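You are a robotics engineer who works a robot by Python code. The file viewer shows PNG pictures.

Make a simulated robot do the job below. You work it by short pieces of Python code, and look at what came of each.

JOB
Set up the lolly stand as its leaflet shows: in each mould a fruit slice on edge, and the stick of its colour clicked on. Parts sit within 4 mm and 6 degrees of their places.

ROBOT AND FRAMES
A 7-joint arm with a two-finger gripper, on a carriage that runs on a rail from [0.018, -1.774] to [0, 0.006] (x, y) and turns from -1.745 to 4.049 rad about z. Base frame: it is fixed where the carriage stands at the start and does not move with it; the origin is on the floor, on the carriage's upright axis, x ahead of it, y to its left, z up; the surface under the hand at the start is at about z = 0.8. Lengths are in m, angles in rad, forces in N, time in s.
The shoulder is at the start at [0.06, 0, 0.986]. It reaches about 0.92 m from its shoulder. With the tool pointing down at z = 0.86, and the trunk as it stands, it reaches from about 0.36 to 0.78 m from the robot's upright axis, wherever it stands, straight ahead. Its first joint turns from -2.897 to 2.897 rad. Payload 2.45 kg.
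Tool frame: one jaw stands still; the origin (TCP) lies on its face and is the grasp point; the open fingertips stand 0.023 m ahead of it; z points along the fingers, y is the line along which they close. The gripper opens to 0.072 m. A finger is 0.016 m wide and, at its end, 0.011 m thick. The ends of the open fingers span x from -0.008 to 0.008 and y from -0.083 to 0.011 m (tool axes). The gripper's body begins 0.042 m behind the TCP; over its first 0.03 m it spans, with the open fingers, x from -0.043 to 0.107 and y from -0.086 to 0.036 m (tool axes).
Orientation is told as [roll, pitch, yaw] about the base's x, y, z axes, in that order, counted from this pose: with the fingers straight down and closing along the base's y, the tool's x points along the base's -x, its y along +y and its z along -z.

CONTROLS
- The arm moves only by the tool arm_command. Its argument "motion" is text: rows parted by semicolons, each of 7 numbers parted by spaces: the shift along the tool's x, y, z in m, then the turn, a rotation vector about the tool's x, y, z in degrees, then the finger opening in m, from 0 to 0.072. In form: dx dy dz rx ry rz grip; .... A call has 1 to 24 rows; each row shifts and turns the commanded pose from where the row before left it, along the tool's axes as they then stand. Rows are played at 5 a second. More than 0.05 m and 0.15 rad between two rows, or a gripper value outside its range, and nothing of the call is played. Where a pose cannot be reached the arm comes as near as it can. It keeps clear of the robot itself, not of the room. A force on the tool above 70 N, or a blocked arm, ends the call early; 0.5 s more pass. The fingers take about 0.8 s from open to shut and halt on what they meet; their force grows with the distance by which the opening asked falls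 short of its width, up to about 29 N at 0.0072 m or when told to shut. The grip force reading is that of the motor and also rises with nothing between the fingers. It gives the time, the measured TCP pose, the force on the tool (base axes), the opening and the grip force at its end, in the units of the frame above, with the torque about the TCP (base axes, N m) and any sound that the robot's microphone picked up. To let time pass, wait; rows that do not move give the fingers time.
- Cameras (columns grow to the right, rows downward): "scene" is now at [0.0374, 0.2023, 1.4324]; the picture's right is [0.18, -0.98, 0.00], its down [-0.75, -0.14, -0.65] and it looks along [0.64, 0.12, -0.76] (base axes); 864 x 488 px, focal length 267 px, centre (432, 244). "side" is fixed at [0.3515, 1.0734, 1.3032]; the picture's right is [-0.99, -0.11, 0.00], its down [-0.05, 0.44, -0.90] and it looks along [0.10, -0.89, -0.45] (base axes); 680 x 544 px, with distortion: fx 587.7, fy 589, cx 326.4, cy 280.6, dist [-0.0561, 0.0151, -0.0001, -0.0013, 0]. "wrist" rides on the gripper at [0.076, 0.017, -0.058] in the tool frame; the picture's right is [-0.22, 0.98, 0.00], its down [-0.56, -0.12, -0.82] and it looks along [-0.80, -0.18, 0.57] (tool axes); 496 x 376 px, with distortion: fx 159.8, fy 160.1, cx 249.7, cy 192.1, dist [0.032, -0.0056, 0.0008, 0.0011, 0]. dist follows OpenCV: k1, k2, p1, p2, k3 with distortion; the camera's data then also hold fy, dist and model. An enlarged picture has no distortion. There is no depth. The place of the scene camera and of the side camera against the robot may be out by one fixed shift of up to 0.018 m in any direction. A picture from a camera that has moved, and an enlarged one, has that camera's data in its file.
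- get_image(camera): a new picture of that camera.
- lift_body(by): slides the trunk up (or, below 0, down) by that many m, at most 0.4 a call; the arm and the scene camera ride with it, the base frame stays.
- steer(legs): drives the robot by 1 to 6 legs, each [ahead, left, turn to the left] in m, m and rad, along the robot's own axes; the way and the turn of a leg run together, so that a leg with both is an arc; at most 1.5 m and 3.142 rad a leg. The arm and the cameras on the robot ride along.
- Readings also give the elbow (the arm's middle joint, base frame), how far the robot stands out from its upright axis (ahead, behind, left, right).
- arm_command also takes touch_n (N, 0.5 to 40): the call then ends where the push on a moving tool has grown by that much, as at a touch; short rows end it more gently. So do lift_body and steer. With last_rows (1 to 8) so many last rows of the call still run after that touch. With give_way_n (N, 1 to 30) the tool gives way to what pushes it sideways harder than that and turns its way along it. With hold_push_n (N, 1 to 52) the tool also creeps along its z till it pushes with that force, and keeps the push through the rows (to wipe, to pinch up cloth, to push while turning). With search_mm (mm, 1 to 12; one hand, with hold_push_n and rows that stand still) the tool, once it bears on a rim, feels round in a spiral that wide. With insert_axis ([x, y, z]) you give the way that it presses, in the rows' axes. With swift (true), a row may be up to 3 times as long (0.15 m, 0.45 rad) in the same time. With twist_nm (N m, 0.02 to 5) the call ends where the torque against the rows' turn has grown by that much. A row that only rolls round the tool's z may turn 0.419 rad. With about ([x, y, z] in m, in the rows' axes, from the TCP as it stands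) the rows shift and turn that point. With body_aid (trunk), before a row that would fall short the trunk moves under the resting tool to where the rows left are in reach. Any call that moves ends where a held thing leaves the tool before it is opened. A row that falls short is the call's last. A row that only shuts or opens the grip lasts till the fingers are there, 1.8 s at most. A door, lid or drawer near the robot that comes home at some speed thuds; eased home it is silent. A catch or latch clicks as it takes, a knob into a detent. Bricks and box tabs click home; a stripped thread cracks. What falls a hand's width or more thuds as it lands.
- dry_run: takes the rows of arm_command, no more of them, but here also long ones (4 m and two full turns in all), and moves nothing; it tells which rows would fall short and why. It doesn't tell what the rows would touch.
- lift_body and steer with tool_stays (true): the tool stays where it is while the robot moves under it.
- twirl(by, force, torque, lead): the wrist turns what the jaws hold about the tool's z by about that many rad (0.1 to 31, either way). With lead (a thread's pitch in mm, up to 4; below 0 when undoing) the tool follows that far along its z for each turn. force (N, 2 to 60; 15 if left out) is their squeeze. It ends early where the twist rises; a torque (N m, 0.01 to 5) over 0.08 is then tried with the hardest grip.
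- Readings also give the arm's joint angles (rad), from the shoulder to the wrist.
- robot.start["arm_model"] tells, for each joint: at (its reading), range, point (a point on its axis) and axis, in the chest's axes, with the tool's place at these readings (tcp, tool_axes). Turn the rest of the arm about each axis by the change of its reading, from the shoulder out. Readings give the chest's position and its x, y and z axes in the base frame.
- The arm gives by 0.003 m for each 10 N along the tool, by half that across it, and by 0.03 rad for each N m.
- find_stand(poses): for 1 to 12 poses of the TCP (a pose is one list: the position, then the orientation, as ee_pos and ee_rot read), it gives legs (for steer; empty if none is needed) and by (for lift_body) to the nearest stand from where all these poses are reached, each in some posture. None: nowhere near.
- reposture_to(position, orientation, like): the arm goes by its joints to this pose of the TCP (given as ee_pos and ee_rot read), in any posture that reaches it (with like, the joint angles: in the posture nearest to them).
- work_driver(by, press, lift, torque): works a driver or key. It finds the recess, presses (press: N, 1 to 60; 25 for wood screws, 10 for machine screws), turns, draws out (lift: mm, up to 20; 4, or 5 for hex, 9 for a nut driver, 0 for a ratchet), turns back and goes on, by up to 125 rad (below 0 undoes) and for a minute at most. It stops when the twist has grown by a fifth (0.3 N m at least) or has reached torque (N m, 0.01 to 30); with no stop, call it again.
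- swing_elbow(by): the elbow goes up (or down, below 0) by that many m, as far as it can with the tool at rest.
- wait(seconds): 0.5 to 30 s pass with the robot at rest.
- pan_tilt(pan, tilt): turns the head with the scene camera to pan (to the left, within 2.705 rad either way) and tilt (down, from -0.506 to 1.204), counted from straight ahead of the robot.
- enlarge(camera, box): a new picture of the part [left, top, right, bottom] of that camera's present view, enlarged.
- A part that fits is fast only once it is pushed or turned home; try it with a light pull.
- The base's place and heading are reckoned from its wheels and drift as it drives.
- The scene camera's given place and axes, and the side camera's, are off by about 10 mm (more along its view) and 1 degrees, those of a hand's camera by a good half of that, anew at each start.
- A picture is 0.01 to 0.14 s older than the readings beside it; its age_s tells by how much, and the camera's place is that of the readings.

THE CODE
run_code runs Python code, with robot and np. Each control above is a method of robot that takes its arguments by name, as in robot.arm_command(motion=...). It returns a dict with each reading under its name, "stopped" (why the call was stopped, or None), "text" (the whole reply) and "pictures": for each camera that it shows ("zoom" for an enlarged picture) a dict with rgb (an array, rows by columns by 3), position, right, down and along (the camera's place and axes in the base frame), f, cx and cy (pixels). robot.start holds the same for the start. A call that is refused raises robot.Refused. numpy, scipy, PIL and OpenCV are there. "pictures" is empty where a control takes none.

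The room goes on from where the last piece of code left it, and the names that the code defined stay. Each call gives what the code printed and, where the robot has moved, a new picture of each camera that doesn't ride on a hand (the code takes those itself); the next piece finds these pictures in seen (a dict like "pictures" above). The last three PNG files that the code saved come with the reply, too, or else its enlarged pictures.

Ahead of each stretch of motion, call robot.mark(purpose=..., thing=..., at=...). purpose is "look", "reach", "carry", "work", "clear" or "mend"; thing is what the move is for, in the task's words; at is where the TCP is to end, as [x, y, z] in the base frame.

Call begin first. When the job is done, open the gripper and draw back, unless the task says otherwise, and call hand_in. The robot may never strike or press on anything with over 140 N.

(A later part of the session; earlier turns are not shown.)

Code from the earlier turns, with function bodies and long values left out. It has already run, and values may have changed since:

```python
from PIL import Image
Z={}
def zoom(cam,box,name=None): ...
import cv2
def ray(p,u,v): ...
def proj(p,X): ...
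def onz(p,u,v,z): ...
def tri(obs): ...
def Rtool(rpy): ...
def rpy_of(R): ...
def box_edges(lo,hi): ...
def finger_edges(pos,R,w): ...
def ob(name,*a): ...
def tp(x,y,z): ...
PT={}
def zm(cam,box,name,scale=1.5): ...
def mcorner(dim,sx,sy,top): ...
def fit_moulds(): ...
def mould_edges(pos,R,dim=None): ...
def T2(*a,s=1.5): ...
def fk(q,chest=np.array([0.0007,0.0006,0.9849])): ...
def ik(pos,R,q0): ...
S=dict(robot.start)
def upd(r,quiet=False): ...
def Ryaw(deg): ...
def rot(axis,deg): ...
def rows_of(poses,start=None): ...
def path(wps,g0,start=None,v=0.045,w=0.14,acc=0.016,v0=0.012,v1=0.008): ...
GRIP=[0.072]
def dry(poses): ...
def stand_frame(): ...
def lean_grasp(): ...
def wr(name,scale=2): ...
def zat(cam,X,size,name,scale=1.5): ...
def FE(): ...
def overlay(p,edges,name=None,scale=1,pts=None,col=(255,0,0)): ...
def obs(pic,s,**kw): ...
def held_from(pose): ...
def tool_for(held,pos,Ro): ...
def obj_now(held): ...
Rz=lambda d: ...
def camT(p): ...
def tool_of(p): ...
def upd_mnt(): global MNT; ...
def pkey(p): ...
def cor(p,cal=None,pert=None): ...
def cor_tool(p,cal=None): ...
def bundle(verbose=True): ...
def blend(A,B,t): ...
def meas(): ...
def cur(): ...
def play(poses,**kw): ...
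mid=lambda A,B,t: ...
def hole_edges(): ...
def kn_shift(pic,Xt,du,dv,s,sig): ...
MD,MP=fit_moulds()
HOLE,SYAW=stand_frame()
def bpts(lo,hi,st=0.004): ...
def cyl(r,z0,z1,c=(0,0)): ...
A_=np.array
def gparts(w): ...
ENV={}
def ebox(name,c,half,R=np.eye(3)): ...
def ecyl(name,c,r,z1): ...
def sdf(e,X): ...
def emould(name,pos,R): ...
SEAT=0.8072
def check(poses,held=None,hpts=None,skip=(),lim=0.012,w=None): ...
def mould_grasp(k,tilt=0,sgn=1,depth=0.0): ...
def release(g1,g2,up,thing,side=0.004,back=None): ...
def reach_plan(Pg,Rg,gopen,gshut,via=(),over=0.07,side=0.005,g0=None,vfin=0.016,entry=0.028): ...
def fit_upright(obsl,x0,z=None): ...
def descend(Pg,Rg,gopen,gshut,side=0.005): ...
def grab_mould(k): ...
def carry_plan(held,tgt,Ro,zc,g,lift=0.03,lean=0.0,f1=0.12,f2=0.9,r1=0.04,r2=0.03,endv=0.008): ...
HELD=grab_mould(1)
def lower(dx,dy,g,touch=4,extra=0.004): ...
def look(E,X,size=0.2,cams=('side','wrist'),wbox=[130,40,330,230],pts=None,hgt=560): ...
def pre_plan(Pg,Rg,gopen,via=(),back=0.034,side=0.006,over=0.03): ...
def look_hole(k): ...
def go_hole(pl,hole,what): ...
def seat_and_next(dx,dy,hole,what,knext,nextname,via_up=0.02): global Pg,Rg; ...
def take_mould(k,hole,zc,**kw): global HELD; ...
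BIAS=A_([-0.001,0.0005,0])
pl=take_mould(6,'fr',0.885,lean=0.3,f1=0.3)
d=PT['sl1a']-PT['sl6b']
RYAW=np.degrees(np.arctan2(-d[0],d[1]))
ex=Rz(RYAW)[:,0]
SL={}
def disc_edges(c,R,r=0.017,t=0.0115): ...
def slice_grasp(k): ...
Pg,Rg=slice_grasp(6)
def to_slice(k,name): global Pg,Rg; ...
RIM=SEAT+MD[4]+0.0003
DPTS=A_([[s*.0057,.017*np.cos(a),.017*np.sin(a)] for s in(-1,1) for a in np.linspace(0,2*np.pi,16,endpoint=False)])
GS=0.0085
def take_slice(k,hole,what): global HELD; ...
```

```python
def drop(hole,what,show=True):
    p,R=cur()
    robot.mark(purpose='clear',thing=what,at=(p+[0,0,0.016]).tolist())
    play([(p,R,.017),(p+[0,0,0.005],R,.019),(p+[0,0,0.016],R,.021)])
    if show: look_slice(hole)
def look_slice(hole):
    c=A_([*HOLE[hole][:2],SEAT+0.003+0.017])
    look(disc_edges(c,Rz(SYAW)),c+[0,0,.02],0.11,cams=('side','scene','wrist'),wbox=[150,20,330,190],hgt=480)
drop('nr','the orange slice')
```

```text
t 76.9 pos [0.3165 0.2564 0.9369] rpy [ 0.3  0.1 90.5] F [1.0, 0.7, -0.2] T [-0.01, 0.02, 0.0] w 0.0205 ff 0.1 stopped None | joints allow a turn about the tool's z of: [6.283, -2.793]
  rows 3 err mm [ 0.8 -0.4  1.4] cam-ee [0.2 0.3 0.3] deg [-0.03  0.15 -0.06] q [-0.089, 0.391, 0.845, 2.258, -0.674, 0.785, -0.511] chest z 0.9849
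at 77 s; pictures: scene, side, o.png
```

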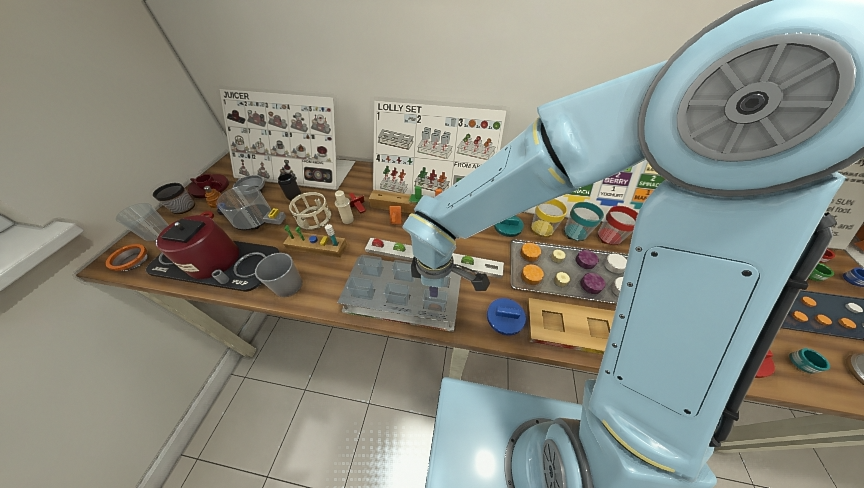

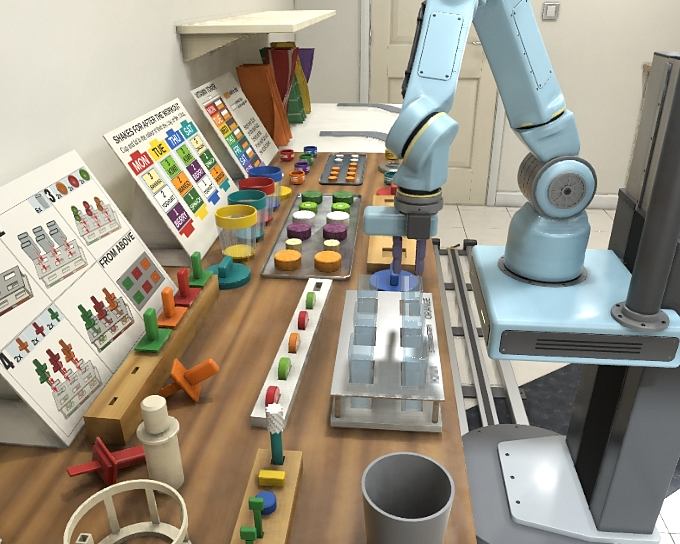

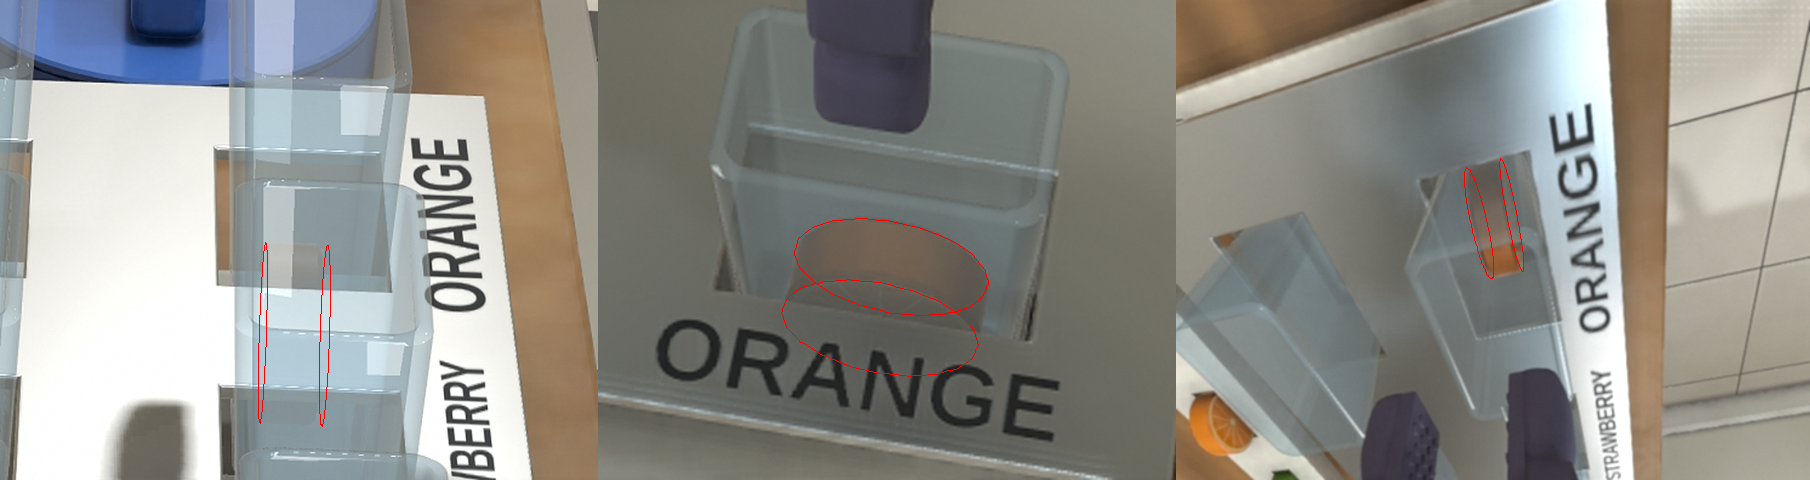

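```python
HUE={'orange':(8,22),'green':(32,62),'red':(168,186)}
def is_col(pic,X,col):
    c=cor(pic);hsv=cv2.cvtColor(pic['rgb'],cv2.COLOR_RGB2HSV);ok=[]
    for u,v in proj(c,X):
        h,s,_=hsv[int(v),int(u)].astype(int);lo,hi=HUE[col]
        ok.append(bool((lo<=h<=hi or lo<=h+180<=hi) and s>120))
    return ok
def do_slice(k,hole,col,name,where):
    to_slice(k,name)
    X=[SL[k]+Rz(RYAW)@[dx,0.017*np.cos(a),0.017*np.sin(a)] for a in np.radians([100,130,160]) for dx in(-.002,.002)]
    ok=is_col(Z['v_wrist'],A_(X),col);print('colour check',ok);assert all(ok)
    take_slice(k,hole,'%s into the %s mould'%(name,where))
    Image.open('o.png').save('held_%s.png'%hole)
    assert 0.0095<S['width']<0.0125 and not S['stopped'] and np.linalg.norm(obj_now(HELD)[0][:2]-HOLE[hole][:2])<0.003
    drop(hole,name)
do_slice(3,'fr','orange','the second orange slice','far orange')
```

```text
clearance mm: {}
t 78.8 pos [0.4821 0.3285 0.8712] rpy [ 0.1  0.2 86.9] F [-0.9, 0.2, 0.4] T [0.02, 0.01, -0.01] w 0.0257 ff 0.1 stopped None | joints allow a turn about the tool's z of: [6.109, -2.443]
  rows 7 err mm [ 0.1  1.5 -0.1] cam-ee [ 0.1 -0.5  0.3] deg [-0.21  0.06 -0.25] q [-0.239, 0.799, 0.644, 1.71, -0.878, 0.99, -0.62] chest z 0.9846
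colour check [True, True, True, True, True, True]
t 80.2 pos [0.4874 0.3274 0.8486] rpy [-0.1 -0.2 87.1] F [0.2, -0.4, -0.4] T [-0.01, -0.01, 0.01] w 0.0103 ff 6.0 stopped None | joints allow a turn about the tool's z of: [6.109, -2.443]
  rows 4 err mm [ 0.5  1.2 -0.5] cam-ee [1.3 0.5 0.7] deg [ 0.21 -0.16 -0.16] q [-0.248, 0.838, 0.621, 1.71, -0.892, 0.937, -0.592] chest z 0.9846
  clearance mm: {'held-slicerack': (-5.5, 0)}
t 82.2 pos [0.3839 0.2571 0.9195] rpy [-0.2 -0.1 90.4] F [-0.2, 0.3, -0.2] T [0.02, -0.02, 0.04] w 0.0103 ff 6.2 stopped None | joints allow a turn about the tool's z of: [6.283, -2.618]
  rows 8 err mm [ 1.1 -0.2  0.5] cam-ee [-0.6  0.3 -0.1] deg [ 0.1  -0.19 -0.12] q [-0.079, 0.511, 0.761, 2.124, -0.761, 0.82, -0.586] chest z 0.9853
t 83.6 pos [0.3824 0.2585 0.9349] rpy [-0.2 -0.1 90.4] F [-0.9, -0.2, -0.4] T [0.0, -0.01, -0.01] w 0.0207 ff 0.1 stopped None | joints allow a turn about the tool's z of: [6.283, -2.618]
  rows 3 err mm [0.6 1.  0.2] cam-ee [ 2.4 -0.3  1.1] deg [ 0.02 -0.09 -0.11] q [-0.059, 0.483, 0.787, 2.107, -0.737, 0.866, -0.632] chest z 0.9852
at 84 s; pictures: scene, side, held_fr.png, o.png
```

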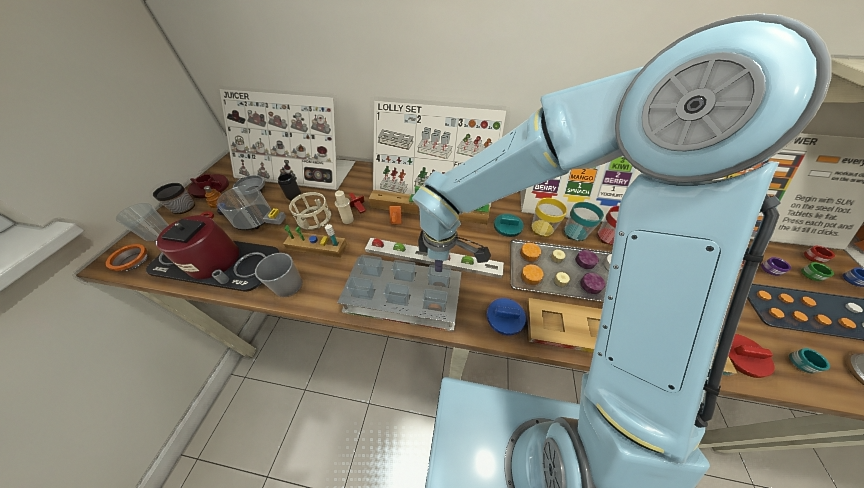

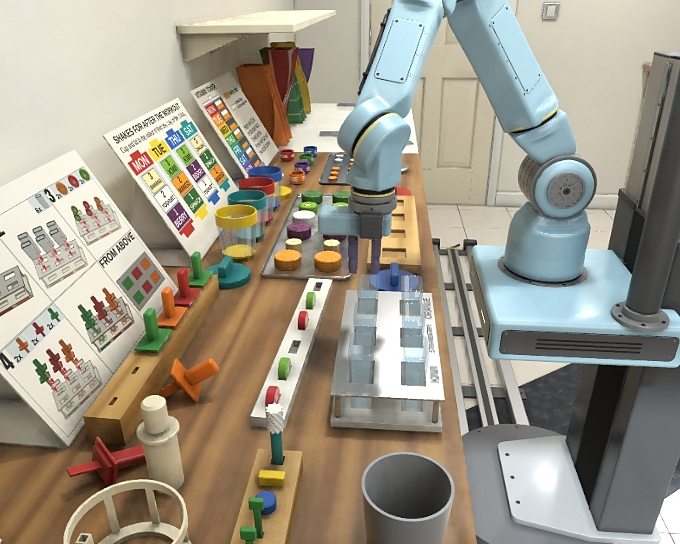

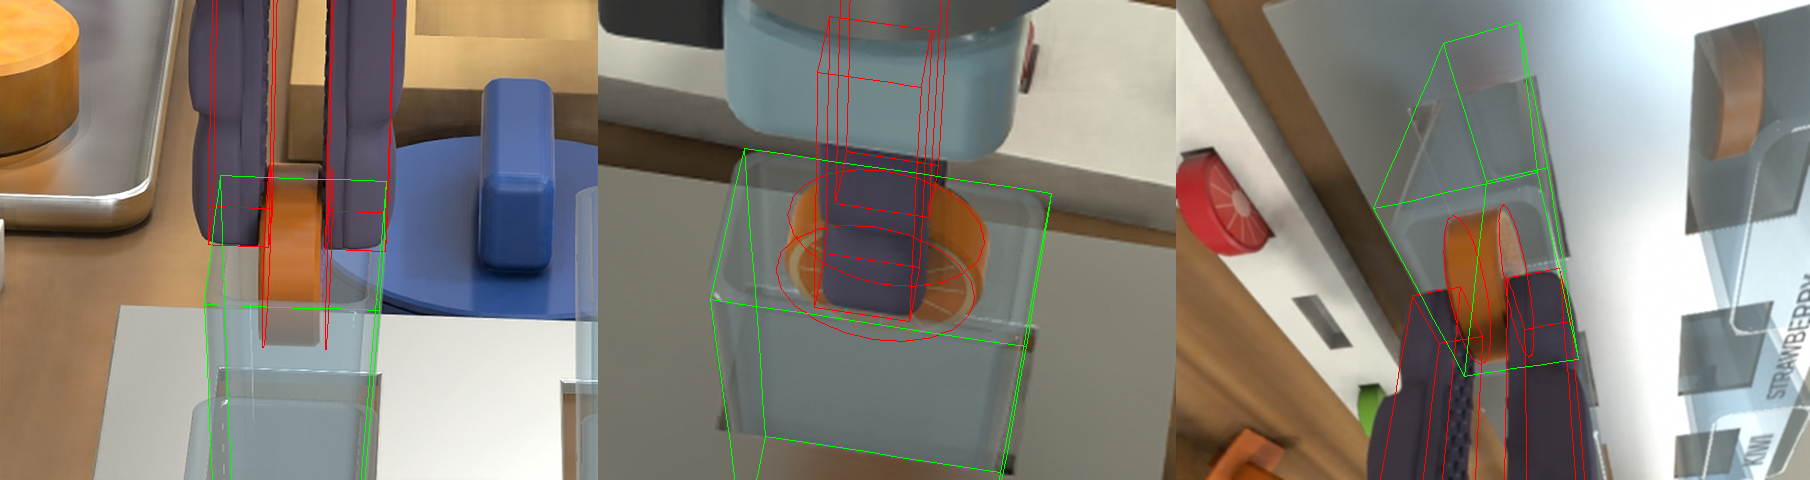

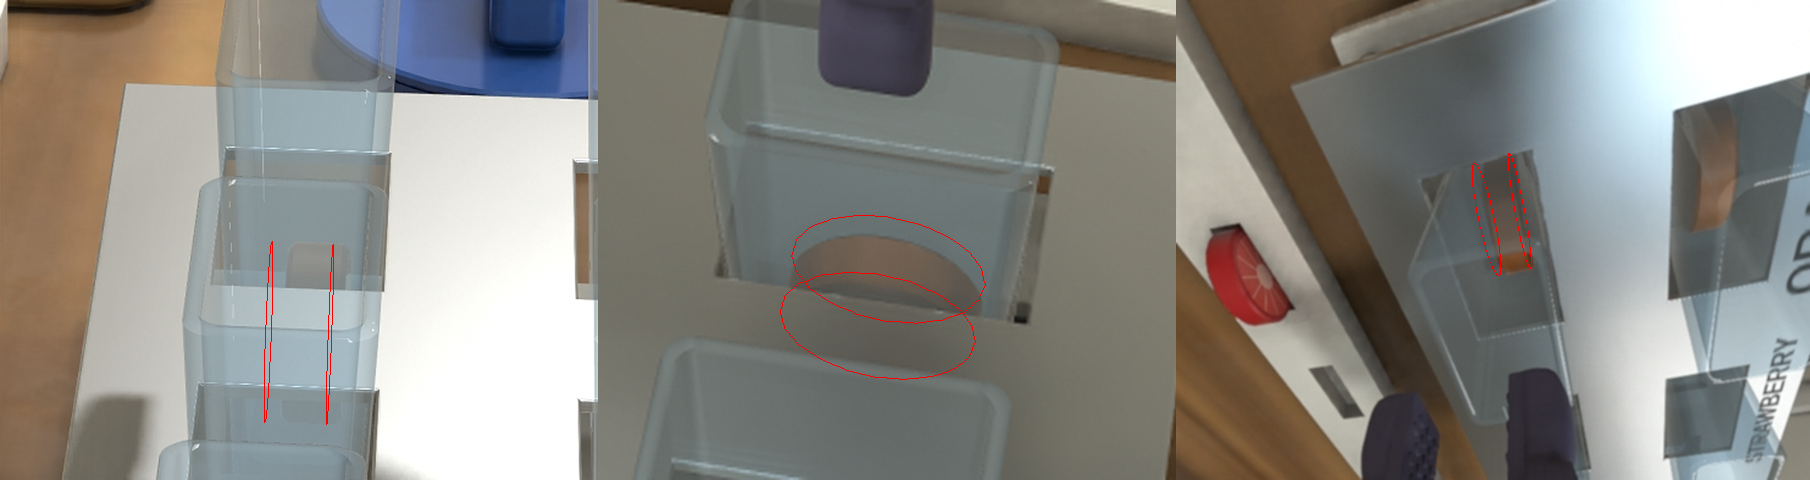

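```python
def enh(p,k=3):
    q=dict(p);h=cv2.cvtColor(cv2.GaussianBlur(p['rgb'],(0,0),1.0),cv2.COLOR_RGB2LAB).astype(float)
    h[...,1:]=np.clip(128+(h[...,1:]-128)*k,0,255);q['rgb']=cv2.cvtColor(h.astype(np.uint8),cv2.COLOR_LAB2RGB);return q
def slice_view(hole,dx=0,dy=0,tilt=0,cams=('side','scene','wrist'),size=0.075):
    c=A_([*HOLE[hole][:2],SEAT+0.003+0.017])+[dx,dy,0];E=disc_edges(c,Rz(SYAW)@rot([0,1,0],tilt),t=0.011);ims=[]
    for cam in cams:
        zat(cam,c,size*{'side':1,'scene':1.3,'wrist':1.3}[cam],'v_'+cam,0);p=Z['v_'+cam]
        im=overlay(cor(enh(p)),E,None,520/p['rgb'].shape[0],col=(255,255,0))
        if cam=='scene': im=im.crop((int(im.width*0.16),0,int(im.width*0.84),im.height))
        ims.append(im)
    M=Image.new('RGB',(sum(i.width for i in ims),520));x=0
    for i in ims: M.paste(i,(x,0));x+=i.width
    M.save('sv_%s.png'%hole)
slice_view('fr',dx=-0.003)
```

```text
at 84 s; pictures: sv_fr.png
```

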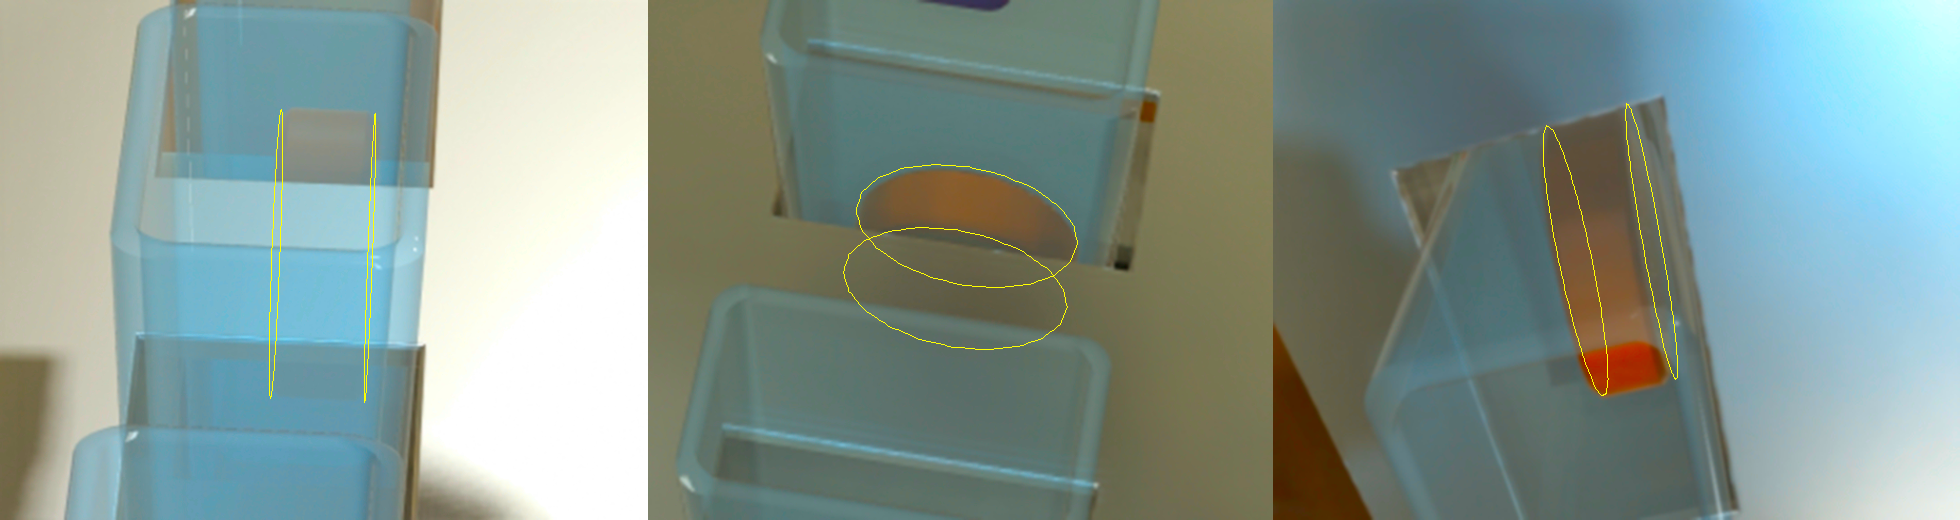

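```python
GS=0.009
def drop(hole,what,show=True):
    p,R=cur()
    robot.mark(purpose='clear',thing=what,at=(p+[0,0,0.016]).tolist())
    play([(p,R,.0123),(p,R,.0123),(p+[0,0,0.005],R,.0165),(p+[0,0,0.016],R,.021)])
    if show: slice_view(hole)
def take_slice(k,hole,what):
    global HELD
    Pg,Rg=slice_grasp(k)
    play(descend(Pg,Rg,.025,GS))
    assert 0.0098<S['width']<0.0135 and S['finger_force']>2
    t,Rh=held_from((SL[k],Rz(RYAW)));t[1]=-S['width']/2;HELD=(t,Ryaw(90).T);ENV.pop('s%d'%k)
    tgt=A_([*(HOLE[hole]+BIAS*0.9)[:2],RIM+0.0022-(t[2]-0.023)])
    p,R=cur();Pt,Rt=tool_for(HELD,tgt,Rz(SYAW));d=Pt-p;d[2]=0
    zc=RIM+0.017+t[2]+0.016
    pl=path([(p+[0,0,0.025],R,GS,0.006,0.03),(A_([p[0],p[1],zc])+d*min(0.3,0.03/np.linalg.norm(d)),mid(R,Rt,.3),GS,0.03),(A_([Pt[0],Pt[1],zc]),Rt,GS,0.012),(Pt,Rt,GS,0,0.018)],GS)
    check(pl[:-2],HELD,DPTS,w=.0115,lim=0.008,skip=('slicerack',))
    robot.mark(purpose='carry',thing=what,at=Pt.tolist());play(pl)
    look(disc_edges(*obj_now(HELD))+FE()+[(a,b,(0,255,0)) for a,b in mould_edges(A_([*HOLE[hole][:2],SEAT]),Rz(SYAW))],A_([*HOLE[hole][:2],RIM]),0.11,cams=('side','scene'),hgt=360)
def do_slice(k,hole,col,name,where):
    to_slice(k,name)
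    X=[SL[k]+Rz(RYAW)@[dx,0.017*np.cos(a),0.017*np.sin(a)] for a in np.radians([100,130,160]) for dx in(-.002,.002)]
    ok=is_col(Z['v_wrist'],A_(X),col);print('colour check',ok);assert all(ok)
    take_slice(k,hole,'%s into the %s mould'%(name,where))
    assert 0.0098<S['width']<0.0125 and not S['stopped'] and np.linalg.norm(obj_now(HELD)[0][:2]-HOLE[hole][:2])<0.003
    drop(hole,name)
do_slice(4,'nm','red','a strawberry slice','near strawberry')
```

```text
clearance mm: {}
t 85.1 pos [0.477  0.2611 0.8716] rpy [ 0.1 -0.1 87.1] F [0.5, -0.4, 0.8] T [0.0, 0.0, -0.01] w 0.0283 ff 0.2 stopped None | joints allow a turn about the tool's z of: [6.283, -2.443]
  rows 5 err mm [-1.2  1.4 -0.1] cam-ee [ 1.1  0.5 -0.3] deg [0.12 0.04 0.  ] q [-0.099, 0.73, 0.653, 1.878, -0.862, 0.876, -0.644] chest z 0.9854
colour check [True, True, True, True, True, True]
t 86.7 pos [0.4847 0.258  0.8485] rpy [ 0.2 -0.1 87.1] F [-0.1, -0.1, -0.4] T [-0.04, 0.0, -0.03] w 0.0103 ff 13.3 stopped None | joints allow a turn about the tool's z of: [6.283, -2.443]
  rows 4 err mm [ 0.4 -0.8 -0.7] cam-ee [0.2 1.8 0.6] deg [0.08 0.1  0.01] q [-0.113, 0.773, 0.621, 1.868, -0.881, 0.834, -0.621] chest z 0.9854
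  clearance mm: {}
t 89.2 pos [0.3158 0.3436 0.9182] rpy [ 0.   0.3 90.5] F [-0.7, 0.2, -0.1] T [0.0, 0.04, 0.01] w 0.01 ff 13.6 stopped None | joints allow a turn about the tool's z of: [6.109, -2.967]
  rows 10 err mm [ 0.2 -0.6 -0.4] cam-ee [-0.2 -0.8  0.1] deg [-0.29 -0.01 -0.03] q [-0.347, 0.543, 0.763, 2.07, -0.787, 0.869, -0.344] chest z 0.9847
t 90.4 pos [0.3164 0.3425 0.9352] rpy [-0.1  0.3 90.5] F [-0.8, -0.3, -0.6] T [-0.02, -0.01, 0.03] w 0.0213 ff 0.0 stopped None | joints allow a turn about the tool's z of: [5.061, -2.967]
  rows 4 err mm [ 0.  -1.2  0.7] cam-ee [-1.5 -0.4 -0.1] deg [-0.1  -0.07 -0.  ] q [-0.328, 0.515, 0.787, 2.056, -0.763, 0.911, -0.386] chest z 0.9847
at 90 s; pictures: scene, side, o.png, sv_nm.png
```

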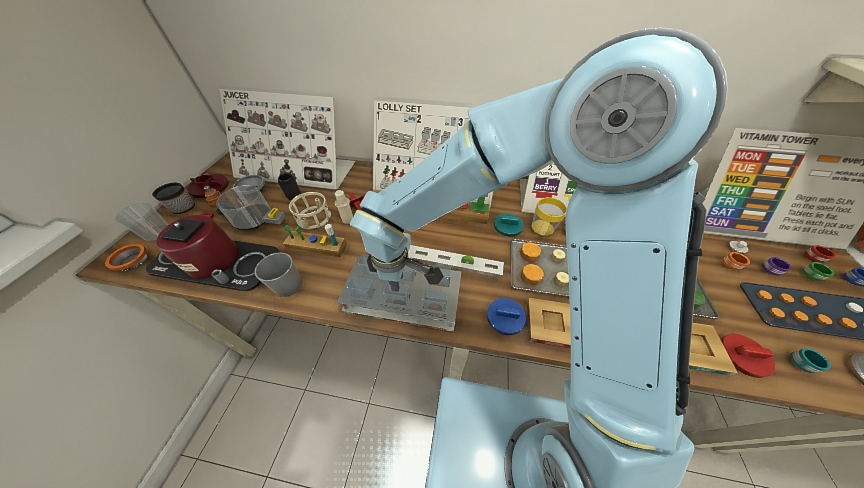

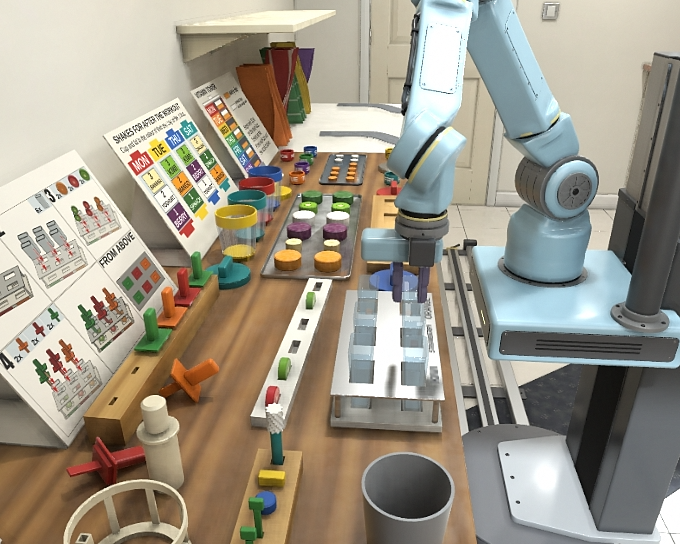

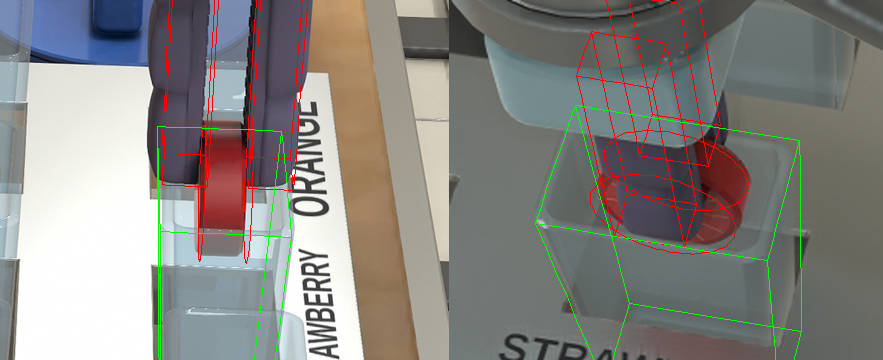

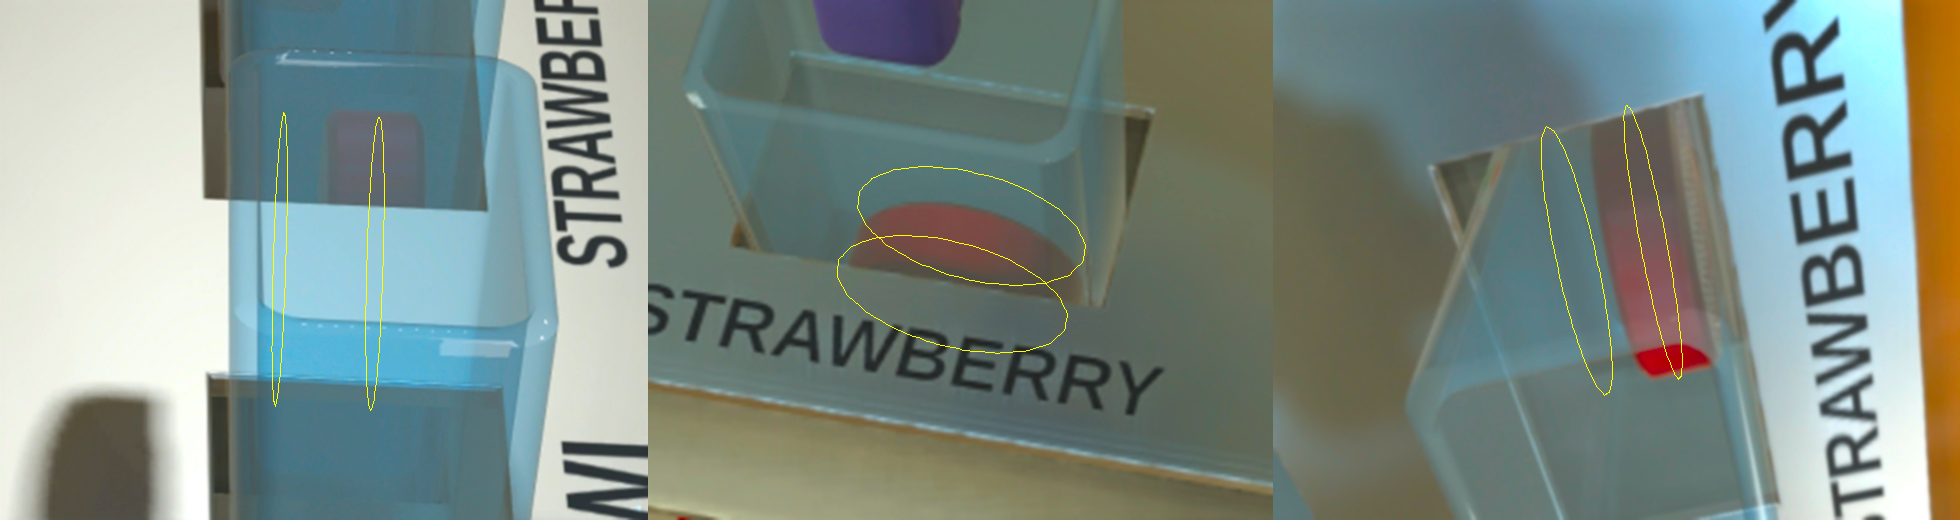

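```python
c=A_([*HOLE['nm'][:2],SEAT+0.003+0.017])
E=hole_edges()+[(a,b,(255,0,0)) for a,b in mould_edges(A_([*HOLE['nm'][:2],SEAT]),Rz(SYAW))]+[(a,b,(255,255,0)) for a,b in disc_edges(c+[-0.0048,0,0],Rz(SYAW),t=0.011)]
zat('side',c+[0,0,.03],0.10,'q1',0);overlay(cor(enh(Z['q1'],2.5)),E,'o1.png',1.7)
zat('scene',c+[0,0,.025],0.14,'q2',0);overlay(cor(enh(Z['q2'],2.5)),E,'o2.png',1.6)
zat('wrist',c+[0,0,.02],0.10,'q3',0);overlay(cor(enh(Z['q3'],2)),E,'o3.png',2.4)
```

```text
at 90 s; pictures: o1.png, o2.png, o3.png
```

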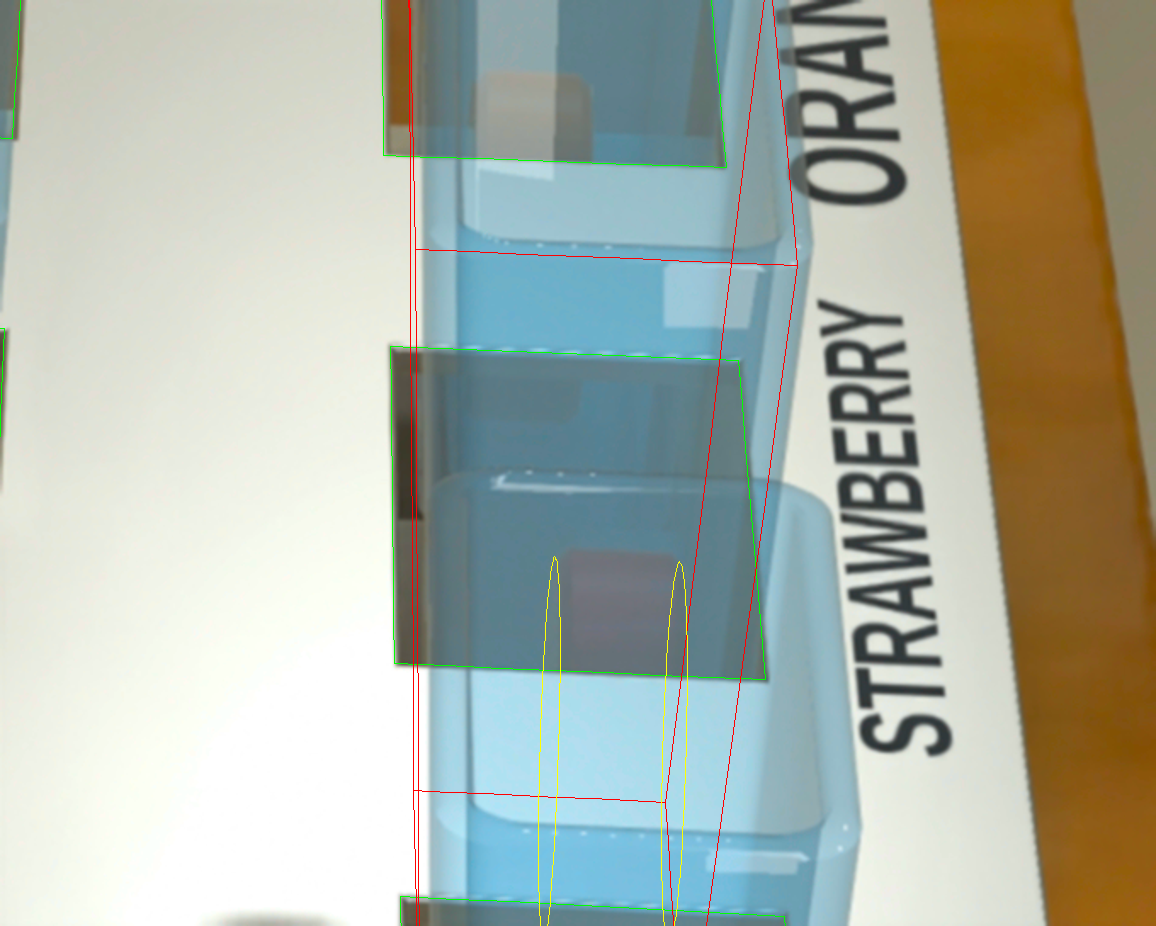

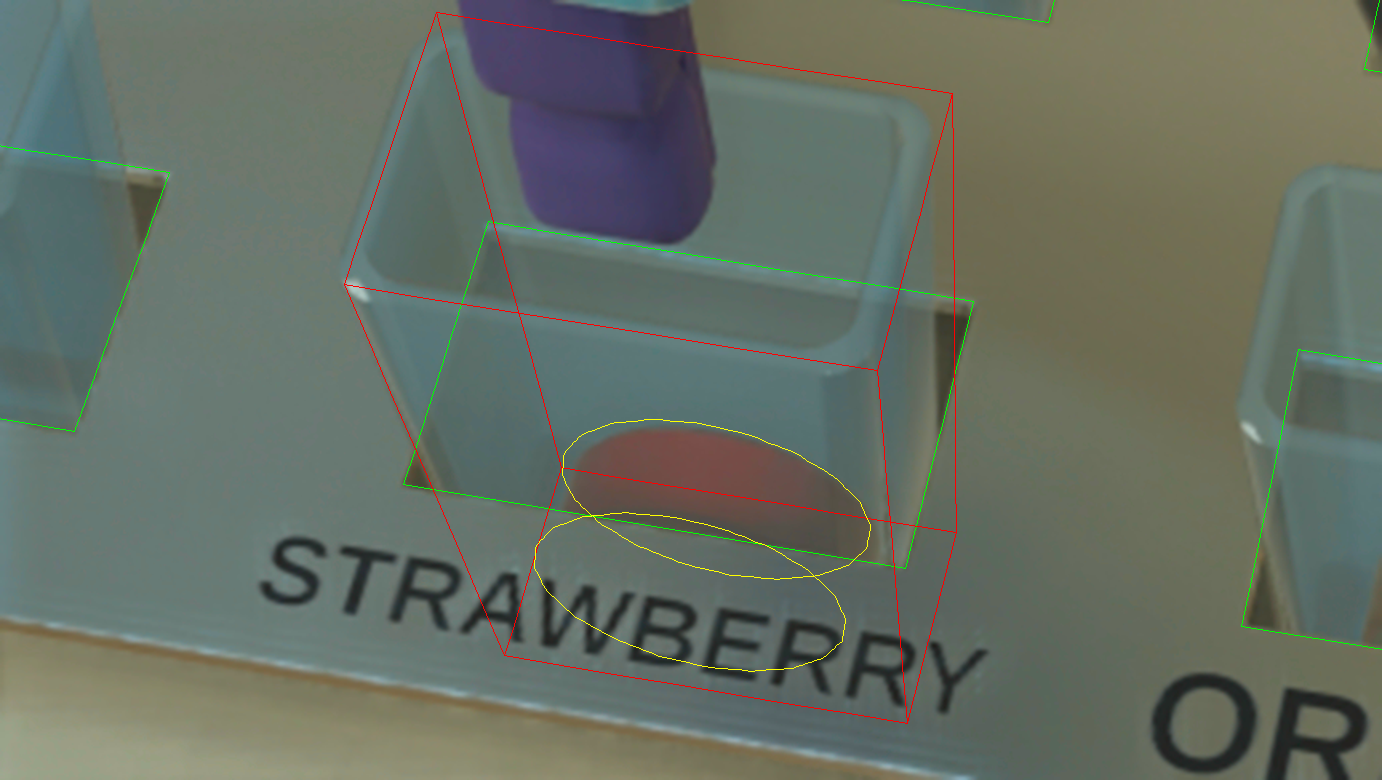

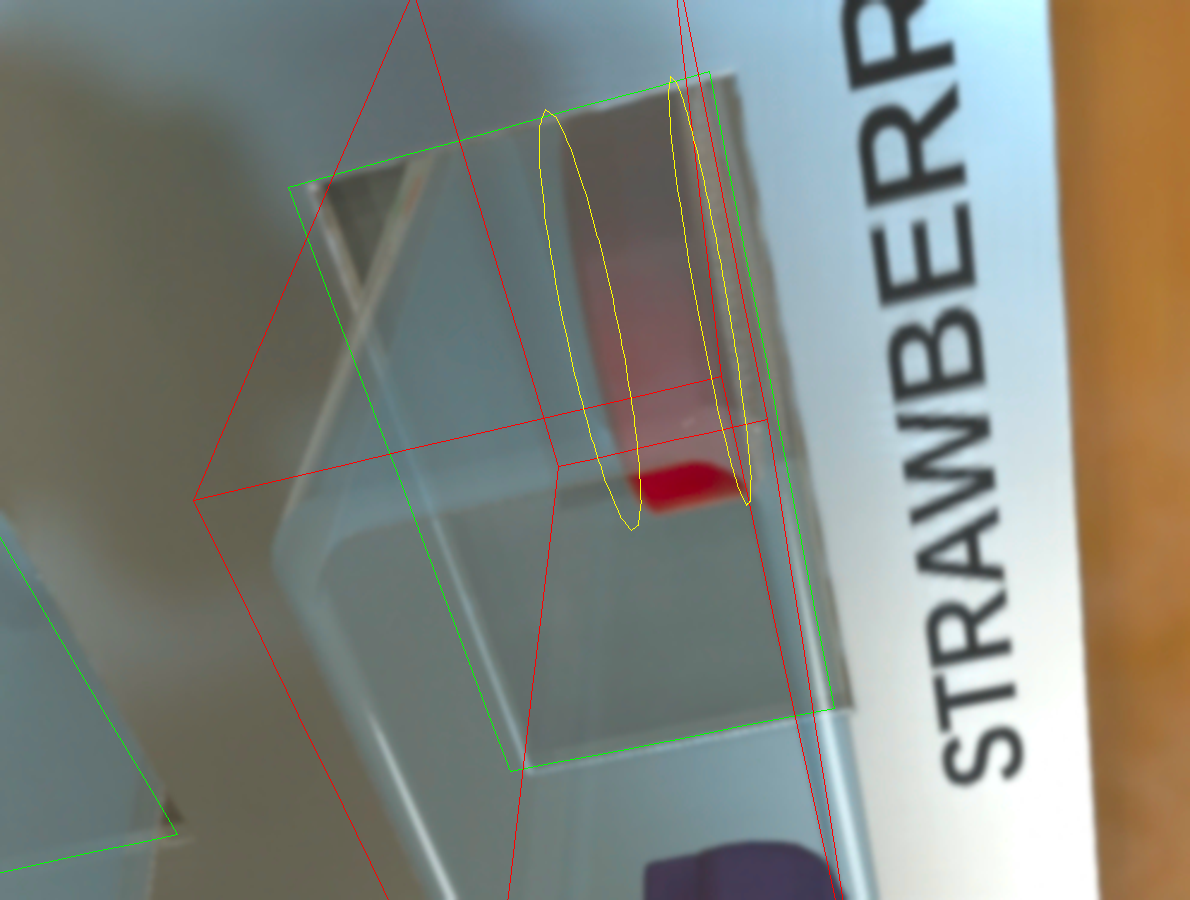

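```python
GS=0.0085
def slice_grasp(k):
    R=Ryaw(90+RYAW);return A_([*SL[k][:2],0.8175+0.023])+R[:,1]*0.0055,R
def to_slice(k,name):
    global Pg,Rg
    Pg,Rg=slice_grasp(k);p,R=cur()
    pre=Pg+[0,0,0.028]+Rg[:,1]*0.006
    d=pre-p;d[2]=0;top=max(p[2]+0.006,0.935)
    pl=path([(A_([pre[0],pre[1],top])-d*0.12,Rg,.026,0.035),(pre,Rg,.026)],0.026,v1=0.012);check(pl,lim=0.008)
    robot.mark(purpose='reach',thing=name,at=Pg.tolist());play(pl)
    look(disc_edges(SL[k],Rz(RYAW))+FE(),SL[k]+[0,0,.02],0.13,hgt=500)
def drop(hole,what,show=True):
    p,R=cur()
    robot.mark(purpose='clear',thing=what,at=(p+[0,0,0.016]).tolist())
    play([(p,R,.012),(p,R,.012),(p+[0,0,0.005],R,.0165),(p+[0,0,0.016],R,.021)])
    if show: slice_view(hole)
def get_slice(k,hole,col,name,where):
    to_slice(k,name)
    X=[SL[k]+Rz(RYAW)@[dx,0.017*np.cos(a),0.017*np.sin(a)] for a in np.radians([100,130,160]) for dx in(-.002,.002)]
    ok=is_col(Z['v_wrist'],A_(X),col);print('colour check',ok);assert all(ok)
    take_slice(k,hole,'%s into the %s mould'%(name,where))
    print('slice - hole',obj_now(HELD)[0]-HOLE[hole],HELD[0])
get_slice(1,'fm','red','the second strawberry slice','far strawberry')
```

```text
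clearance mm: {}
t 92.5 pos [0.4901 0.4618 0.8661] rpy [ 0.2  0.1 87.7] F [0.1, 0.3, -0.5] T [0.03, 0.01, 0.07] w 0.0259 ff 0.1 stopped None | joints allow a turn about the tool's z of: [5.585, -2.443]
  rows 8 err mm [ 1.5  1.3 -2.1] cam-ee [-0.  -0.2  0.5] deg [-0.1   0.1   0.55] q [-0.517, 0.988, 0.595, 1.271, -0.911, 1.239, -0.691] chest z 0.9847
colour check [True, True, True, True, True, True]
t 94.0 pos [0.4935 0.4592 0.8421] rpy [ 0.2  0.2 87.3] F [0.8, -0.7, 0.4] T [0.03, -0.01, 0.02] w 0.01 ff 13.5 stopped None | joints allow a turn about the tool's z of: [5.585, -2.443]
  rows 4 err mm [-1.2 -0.5  0.7] cam-ee [-1.   0.8 -1.7] deg [-0.15  0.17  0.07] q [-0.504, 1.033, 0.611, 1.278, -0.944, 1.199, -0.648] chest z 0.9845
  clearance mm: {}
t 96.2 pos [0.3808 0.3437 0.9183] rpy [-0.2 -0.4 90.4] F [0.0, -0.4, 0.4] T [-0.01, 0.0, 0.01] w 0.01 ff 14.2 stopped None | joints allow a turn about the tool's z of: [6.109, -2.793]
  rows 9 err mm [-0.7 -0.2 -1. ] cam-ee [ 0.1  1.1 -1.3] deg [ 0.31 -0.26 -0.26] q [-0.29, 0.616, 0.735, 1.93, -0.815, 0.941, -0.489] chest z 0.984
slice - hole [-0.0012  0.0004  0.0452] [-0.0003 -0.005   0.0209]
at 96 s; pictures: scene, side, o.png
```

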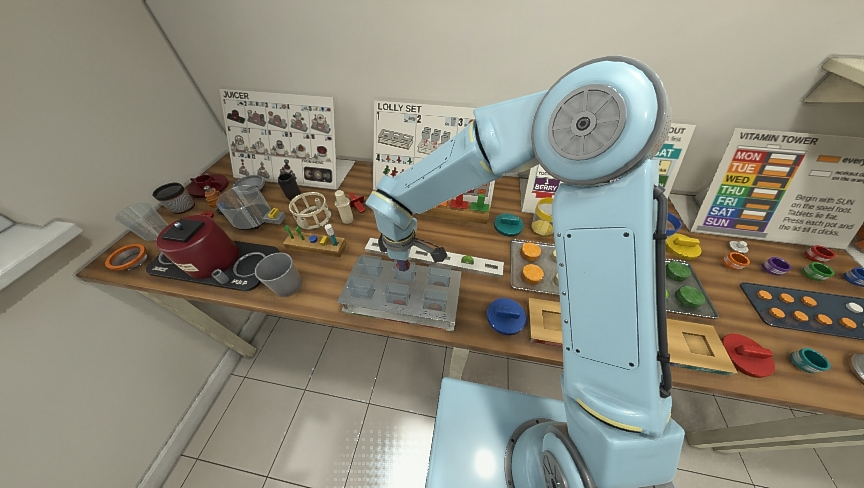

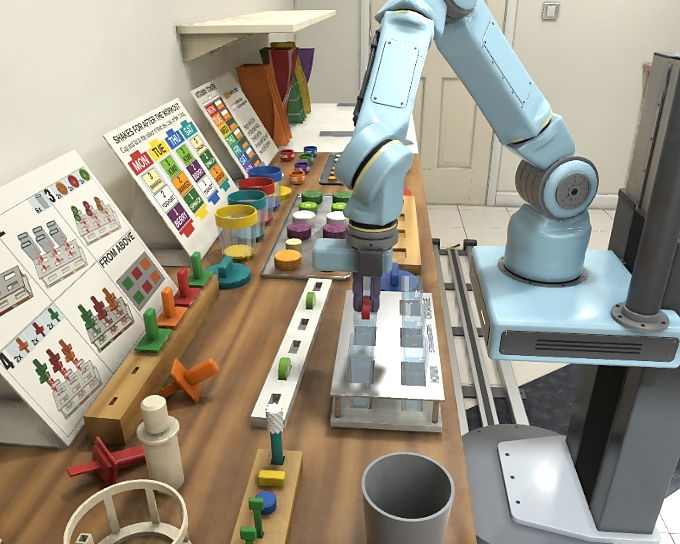

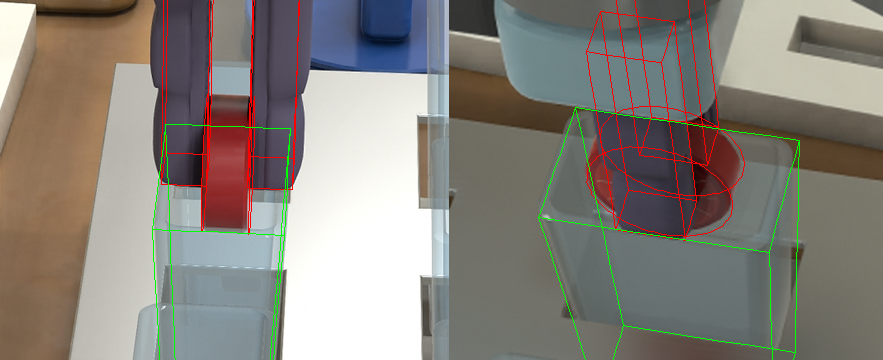

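```python
drop('fm','the second strawberry slice')
```

```text
t 97.7 pos [0.3798 0.3432 0.9345] rpy [-0.2 -0.4 90.4] F [-0.2, -0.2, -0.2] T [-0.02, -0.03, 0.02] w 0.0213 ff 0.0 stopped None | joints allow a turn about the tool's z of: [6.109, -2.618]
  rows 4 err mm [-1.  -1.   0.1] cam-ee [ 0.7  0.3 -0.5] deg [ 0.18 -0.12 -0.04] q [-0.274, 0.588, 0.752, 1.918, -0.798, 0.979, -0.527] chest z 0.984
at 98 s; pictures: scene, side, sv_fm.png
```

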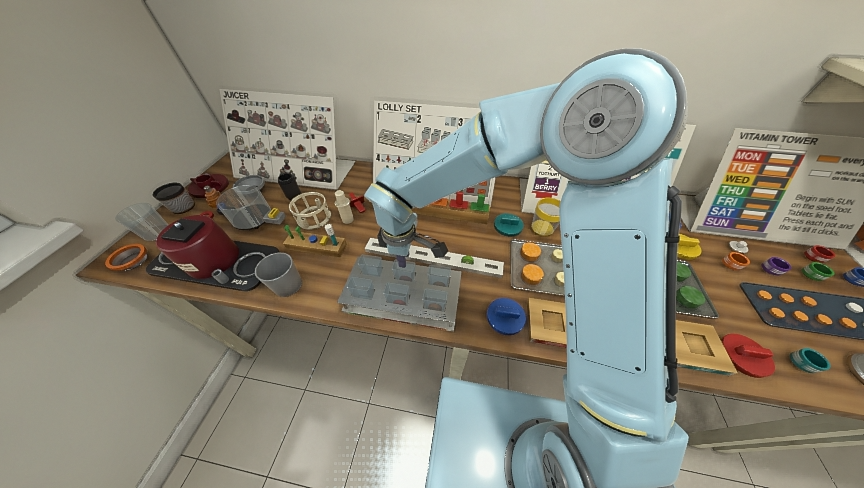

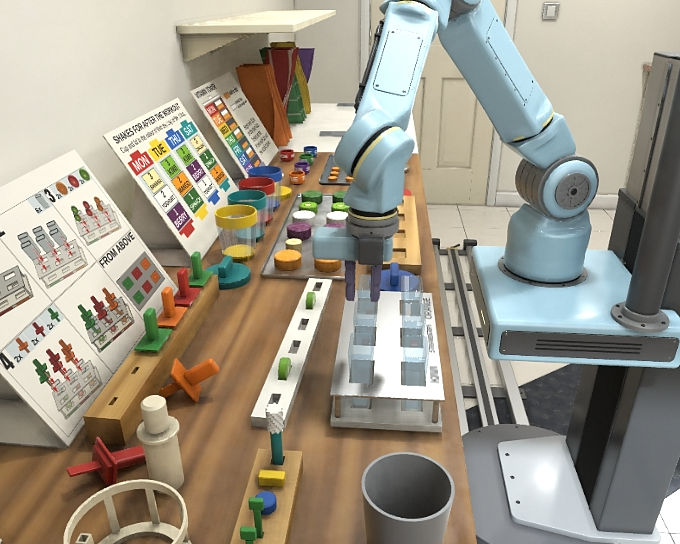

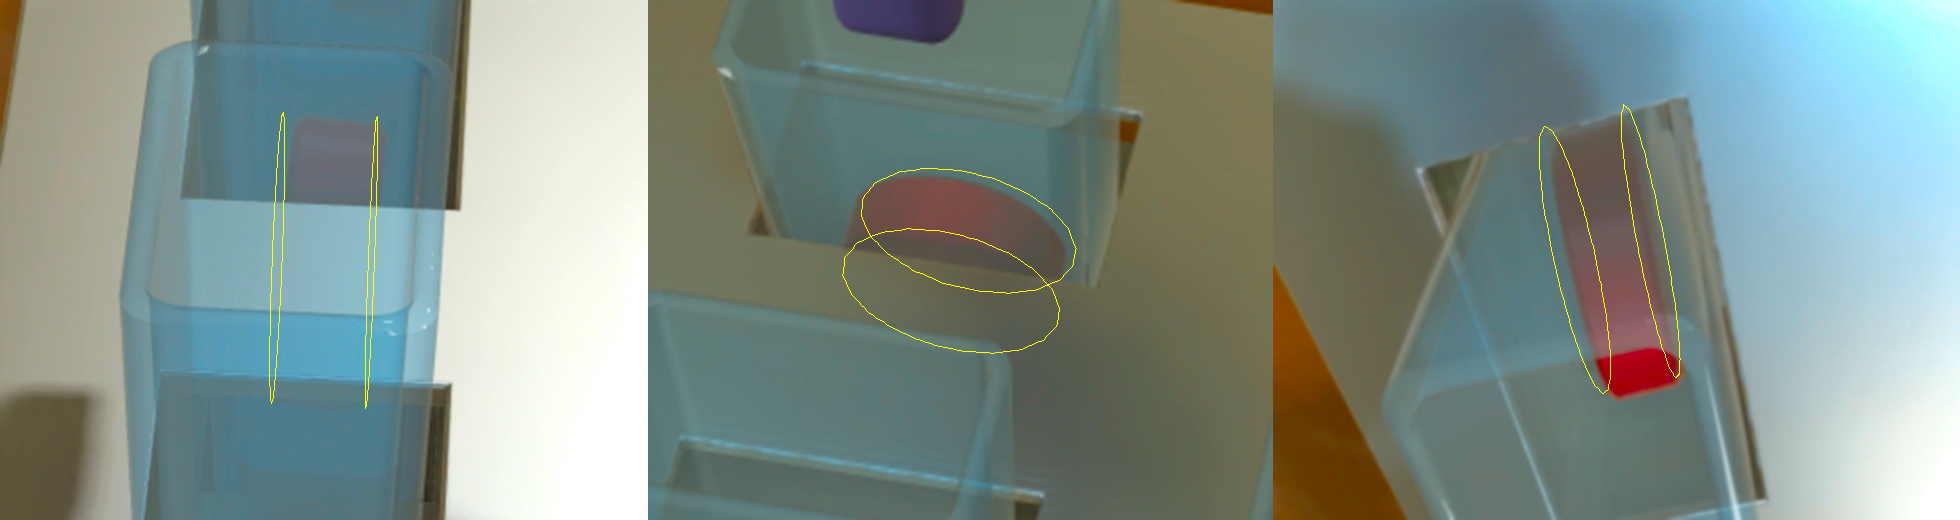

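```python
BIAS=A_([-0.0008,0.0005,0])
get_slice(5,'nl','green','a kiwi slice','near kiwi')
```

```text
clearance mm: {}
t 99.5 pos [0.4738 0.1933 0.8695] rpy [ 0.2  0.1 87.4] F [-0.8, -0.4, -0.3] T [0.02, 0.0, 0.01] w 0.0259 ff 0.0 stopped None | joints allow a turn about the tool's z of: [6.283, -2.443]
  rows 7 err mm [-2.4 -0.   0.8] cam-ee [-1.2 -0.6 -0.5] deg [-0.08  0.16  0.26] q [0.042, 0.67, 0.649, 2.011, -0.852, 0.787, -0.703] chest z 0.9853
colour check [True, True, True, True, True, True]
t 100.9 pos [0.4818 0.1918 0.8404] rpy [ 0.2  0.1 87. ] F [0.1, 0.1, -0.4] T [0.01, -0.01, 0.0] w 0.0104 ff 5.4 stopped None | joints allow a turn about the tool's z of: [6.283, -2.443]
  rows 4 err mm [ 1.  -0.9 -0.2] cam-ee [ 0.7  0.1 -0.2] deg [-0.18  0.23 -0.18] q [0.01, 0.731, 0.6, 1.993, -0.883, 0.738, -0.66] chest z 0.9853
  clearance mm: {}
t 103.6 pos [0.3153 0.4311 0.9196] rpy [-0.2  0.1 90.6] F [-0.2, 0.3, 0.6] T [0.03, -0.02, 0.02] w 0.0104 ff 6.1 stopped None | joints allow a turn about the tool's z of: [5.934, -2.793]
  rows 11 err mm [1.  0.1 0.8] cam-ee [ 0.8  1.1 -0.3] deg [-0.03 -0.19  0.07] q [-0.543, 0.674, 0.719, 1.81, -0.845, 1.025, -0.325] chest z 0.9852
slice - hole [-0.0002  0.0005  0.0465] [-0.0004 -0.0052  0.0204]
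at 104 s; pictures: scene, side, o.png
```

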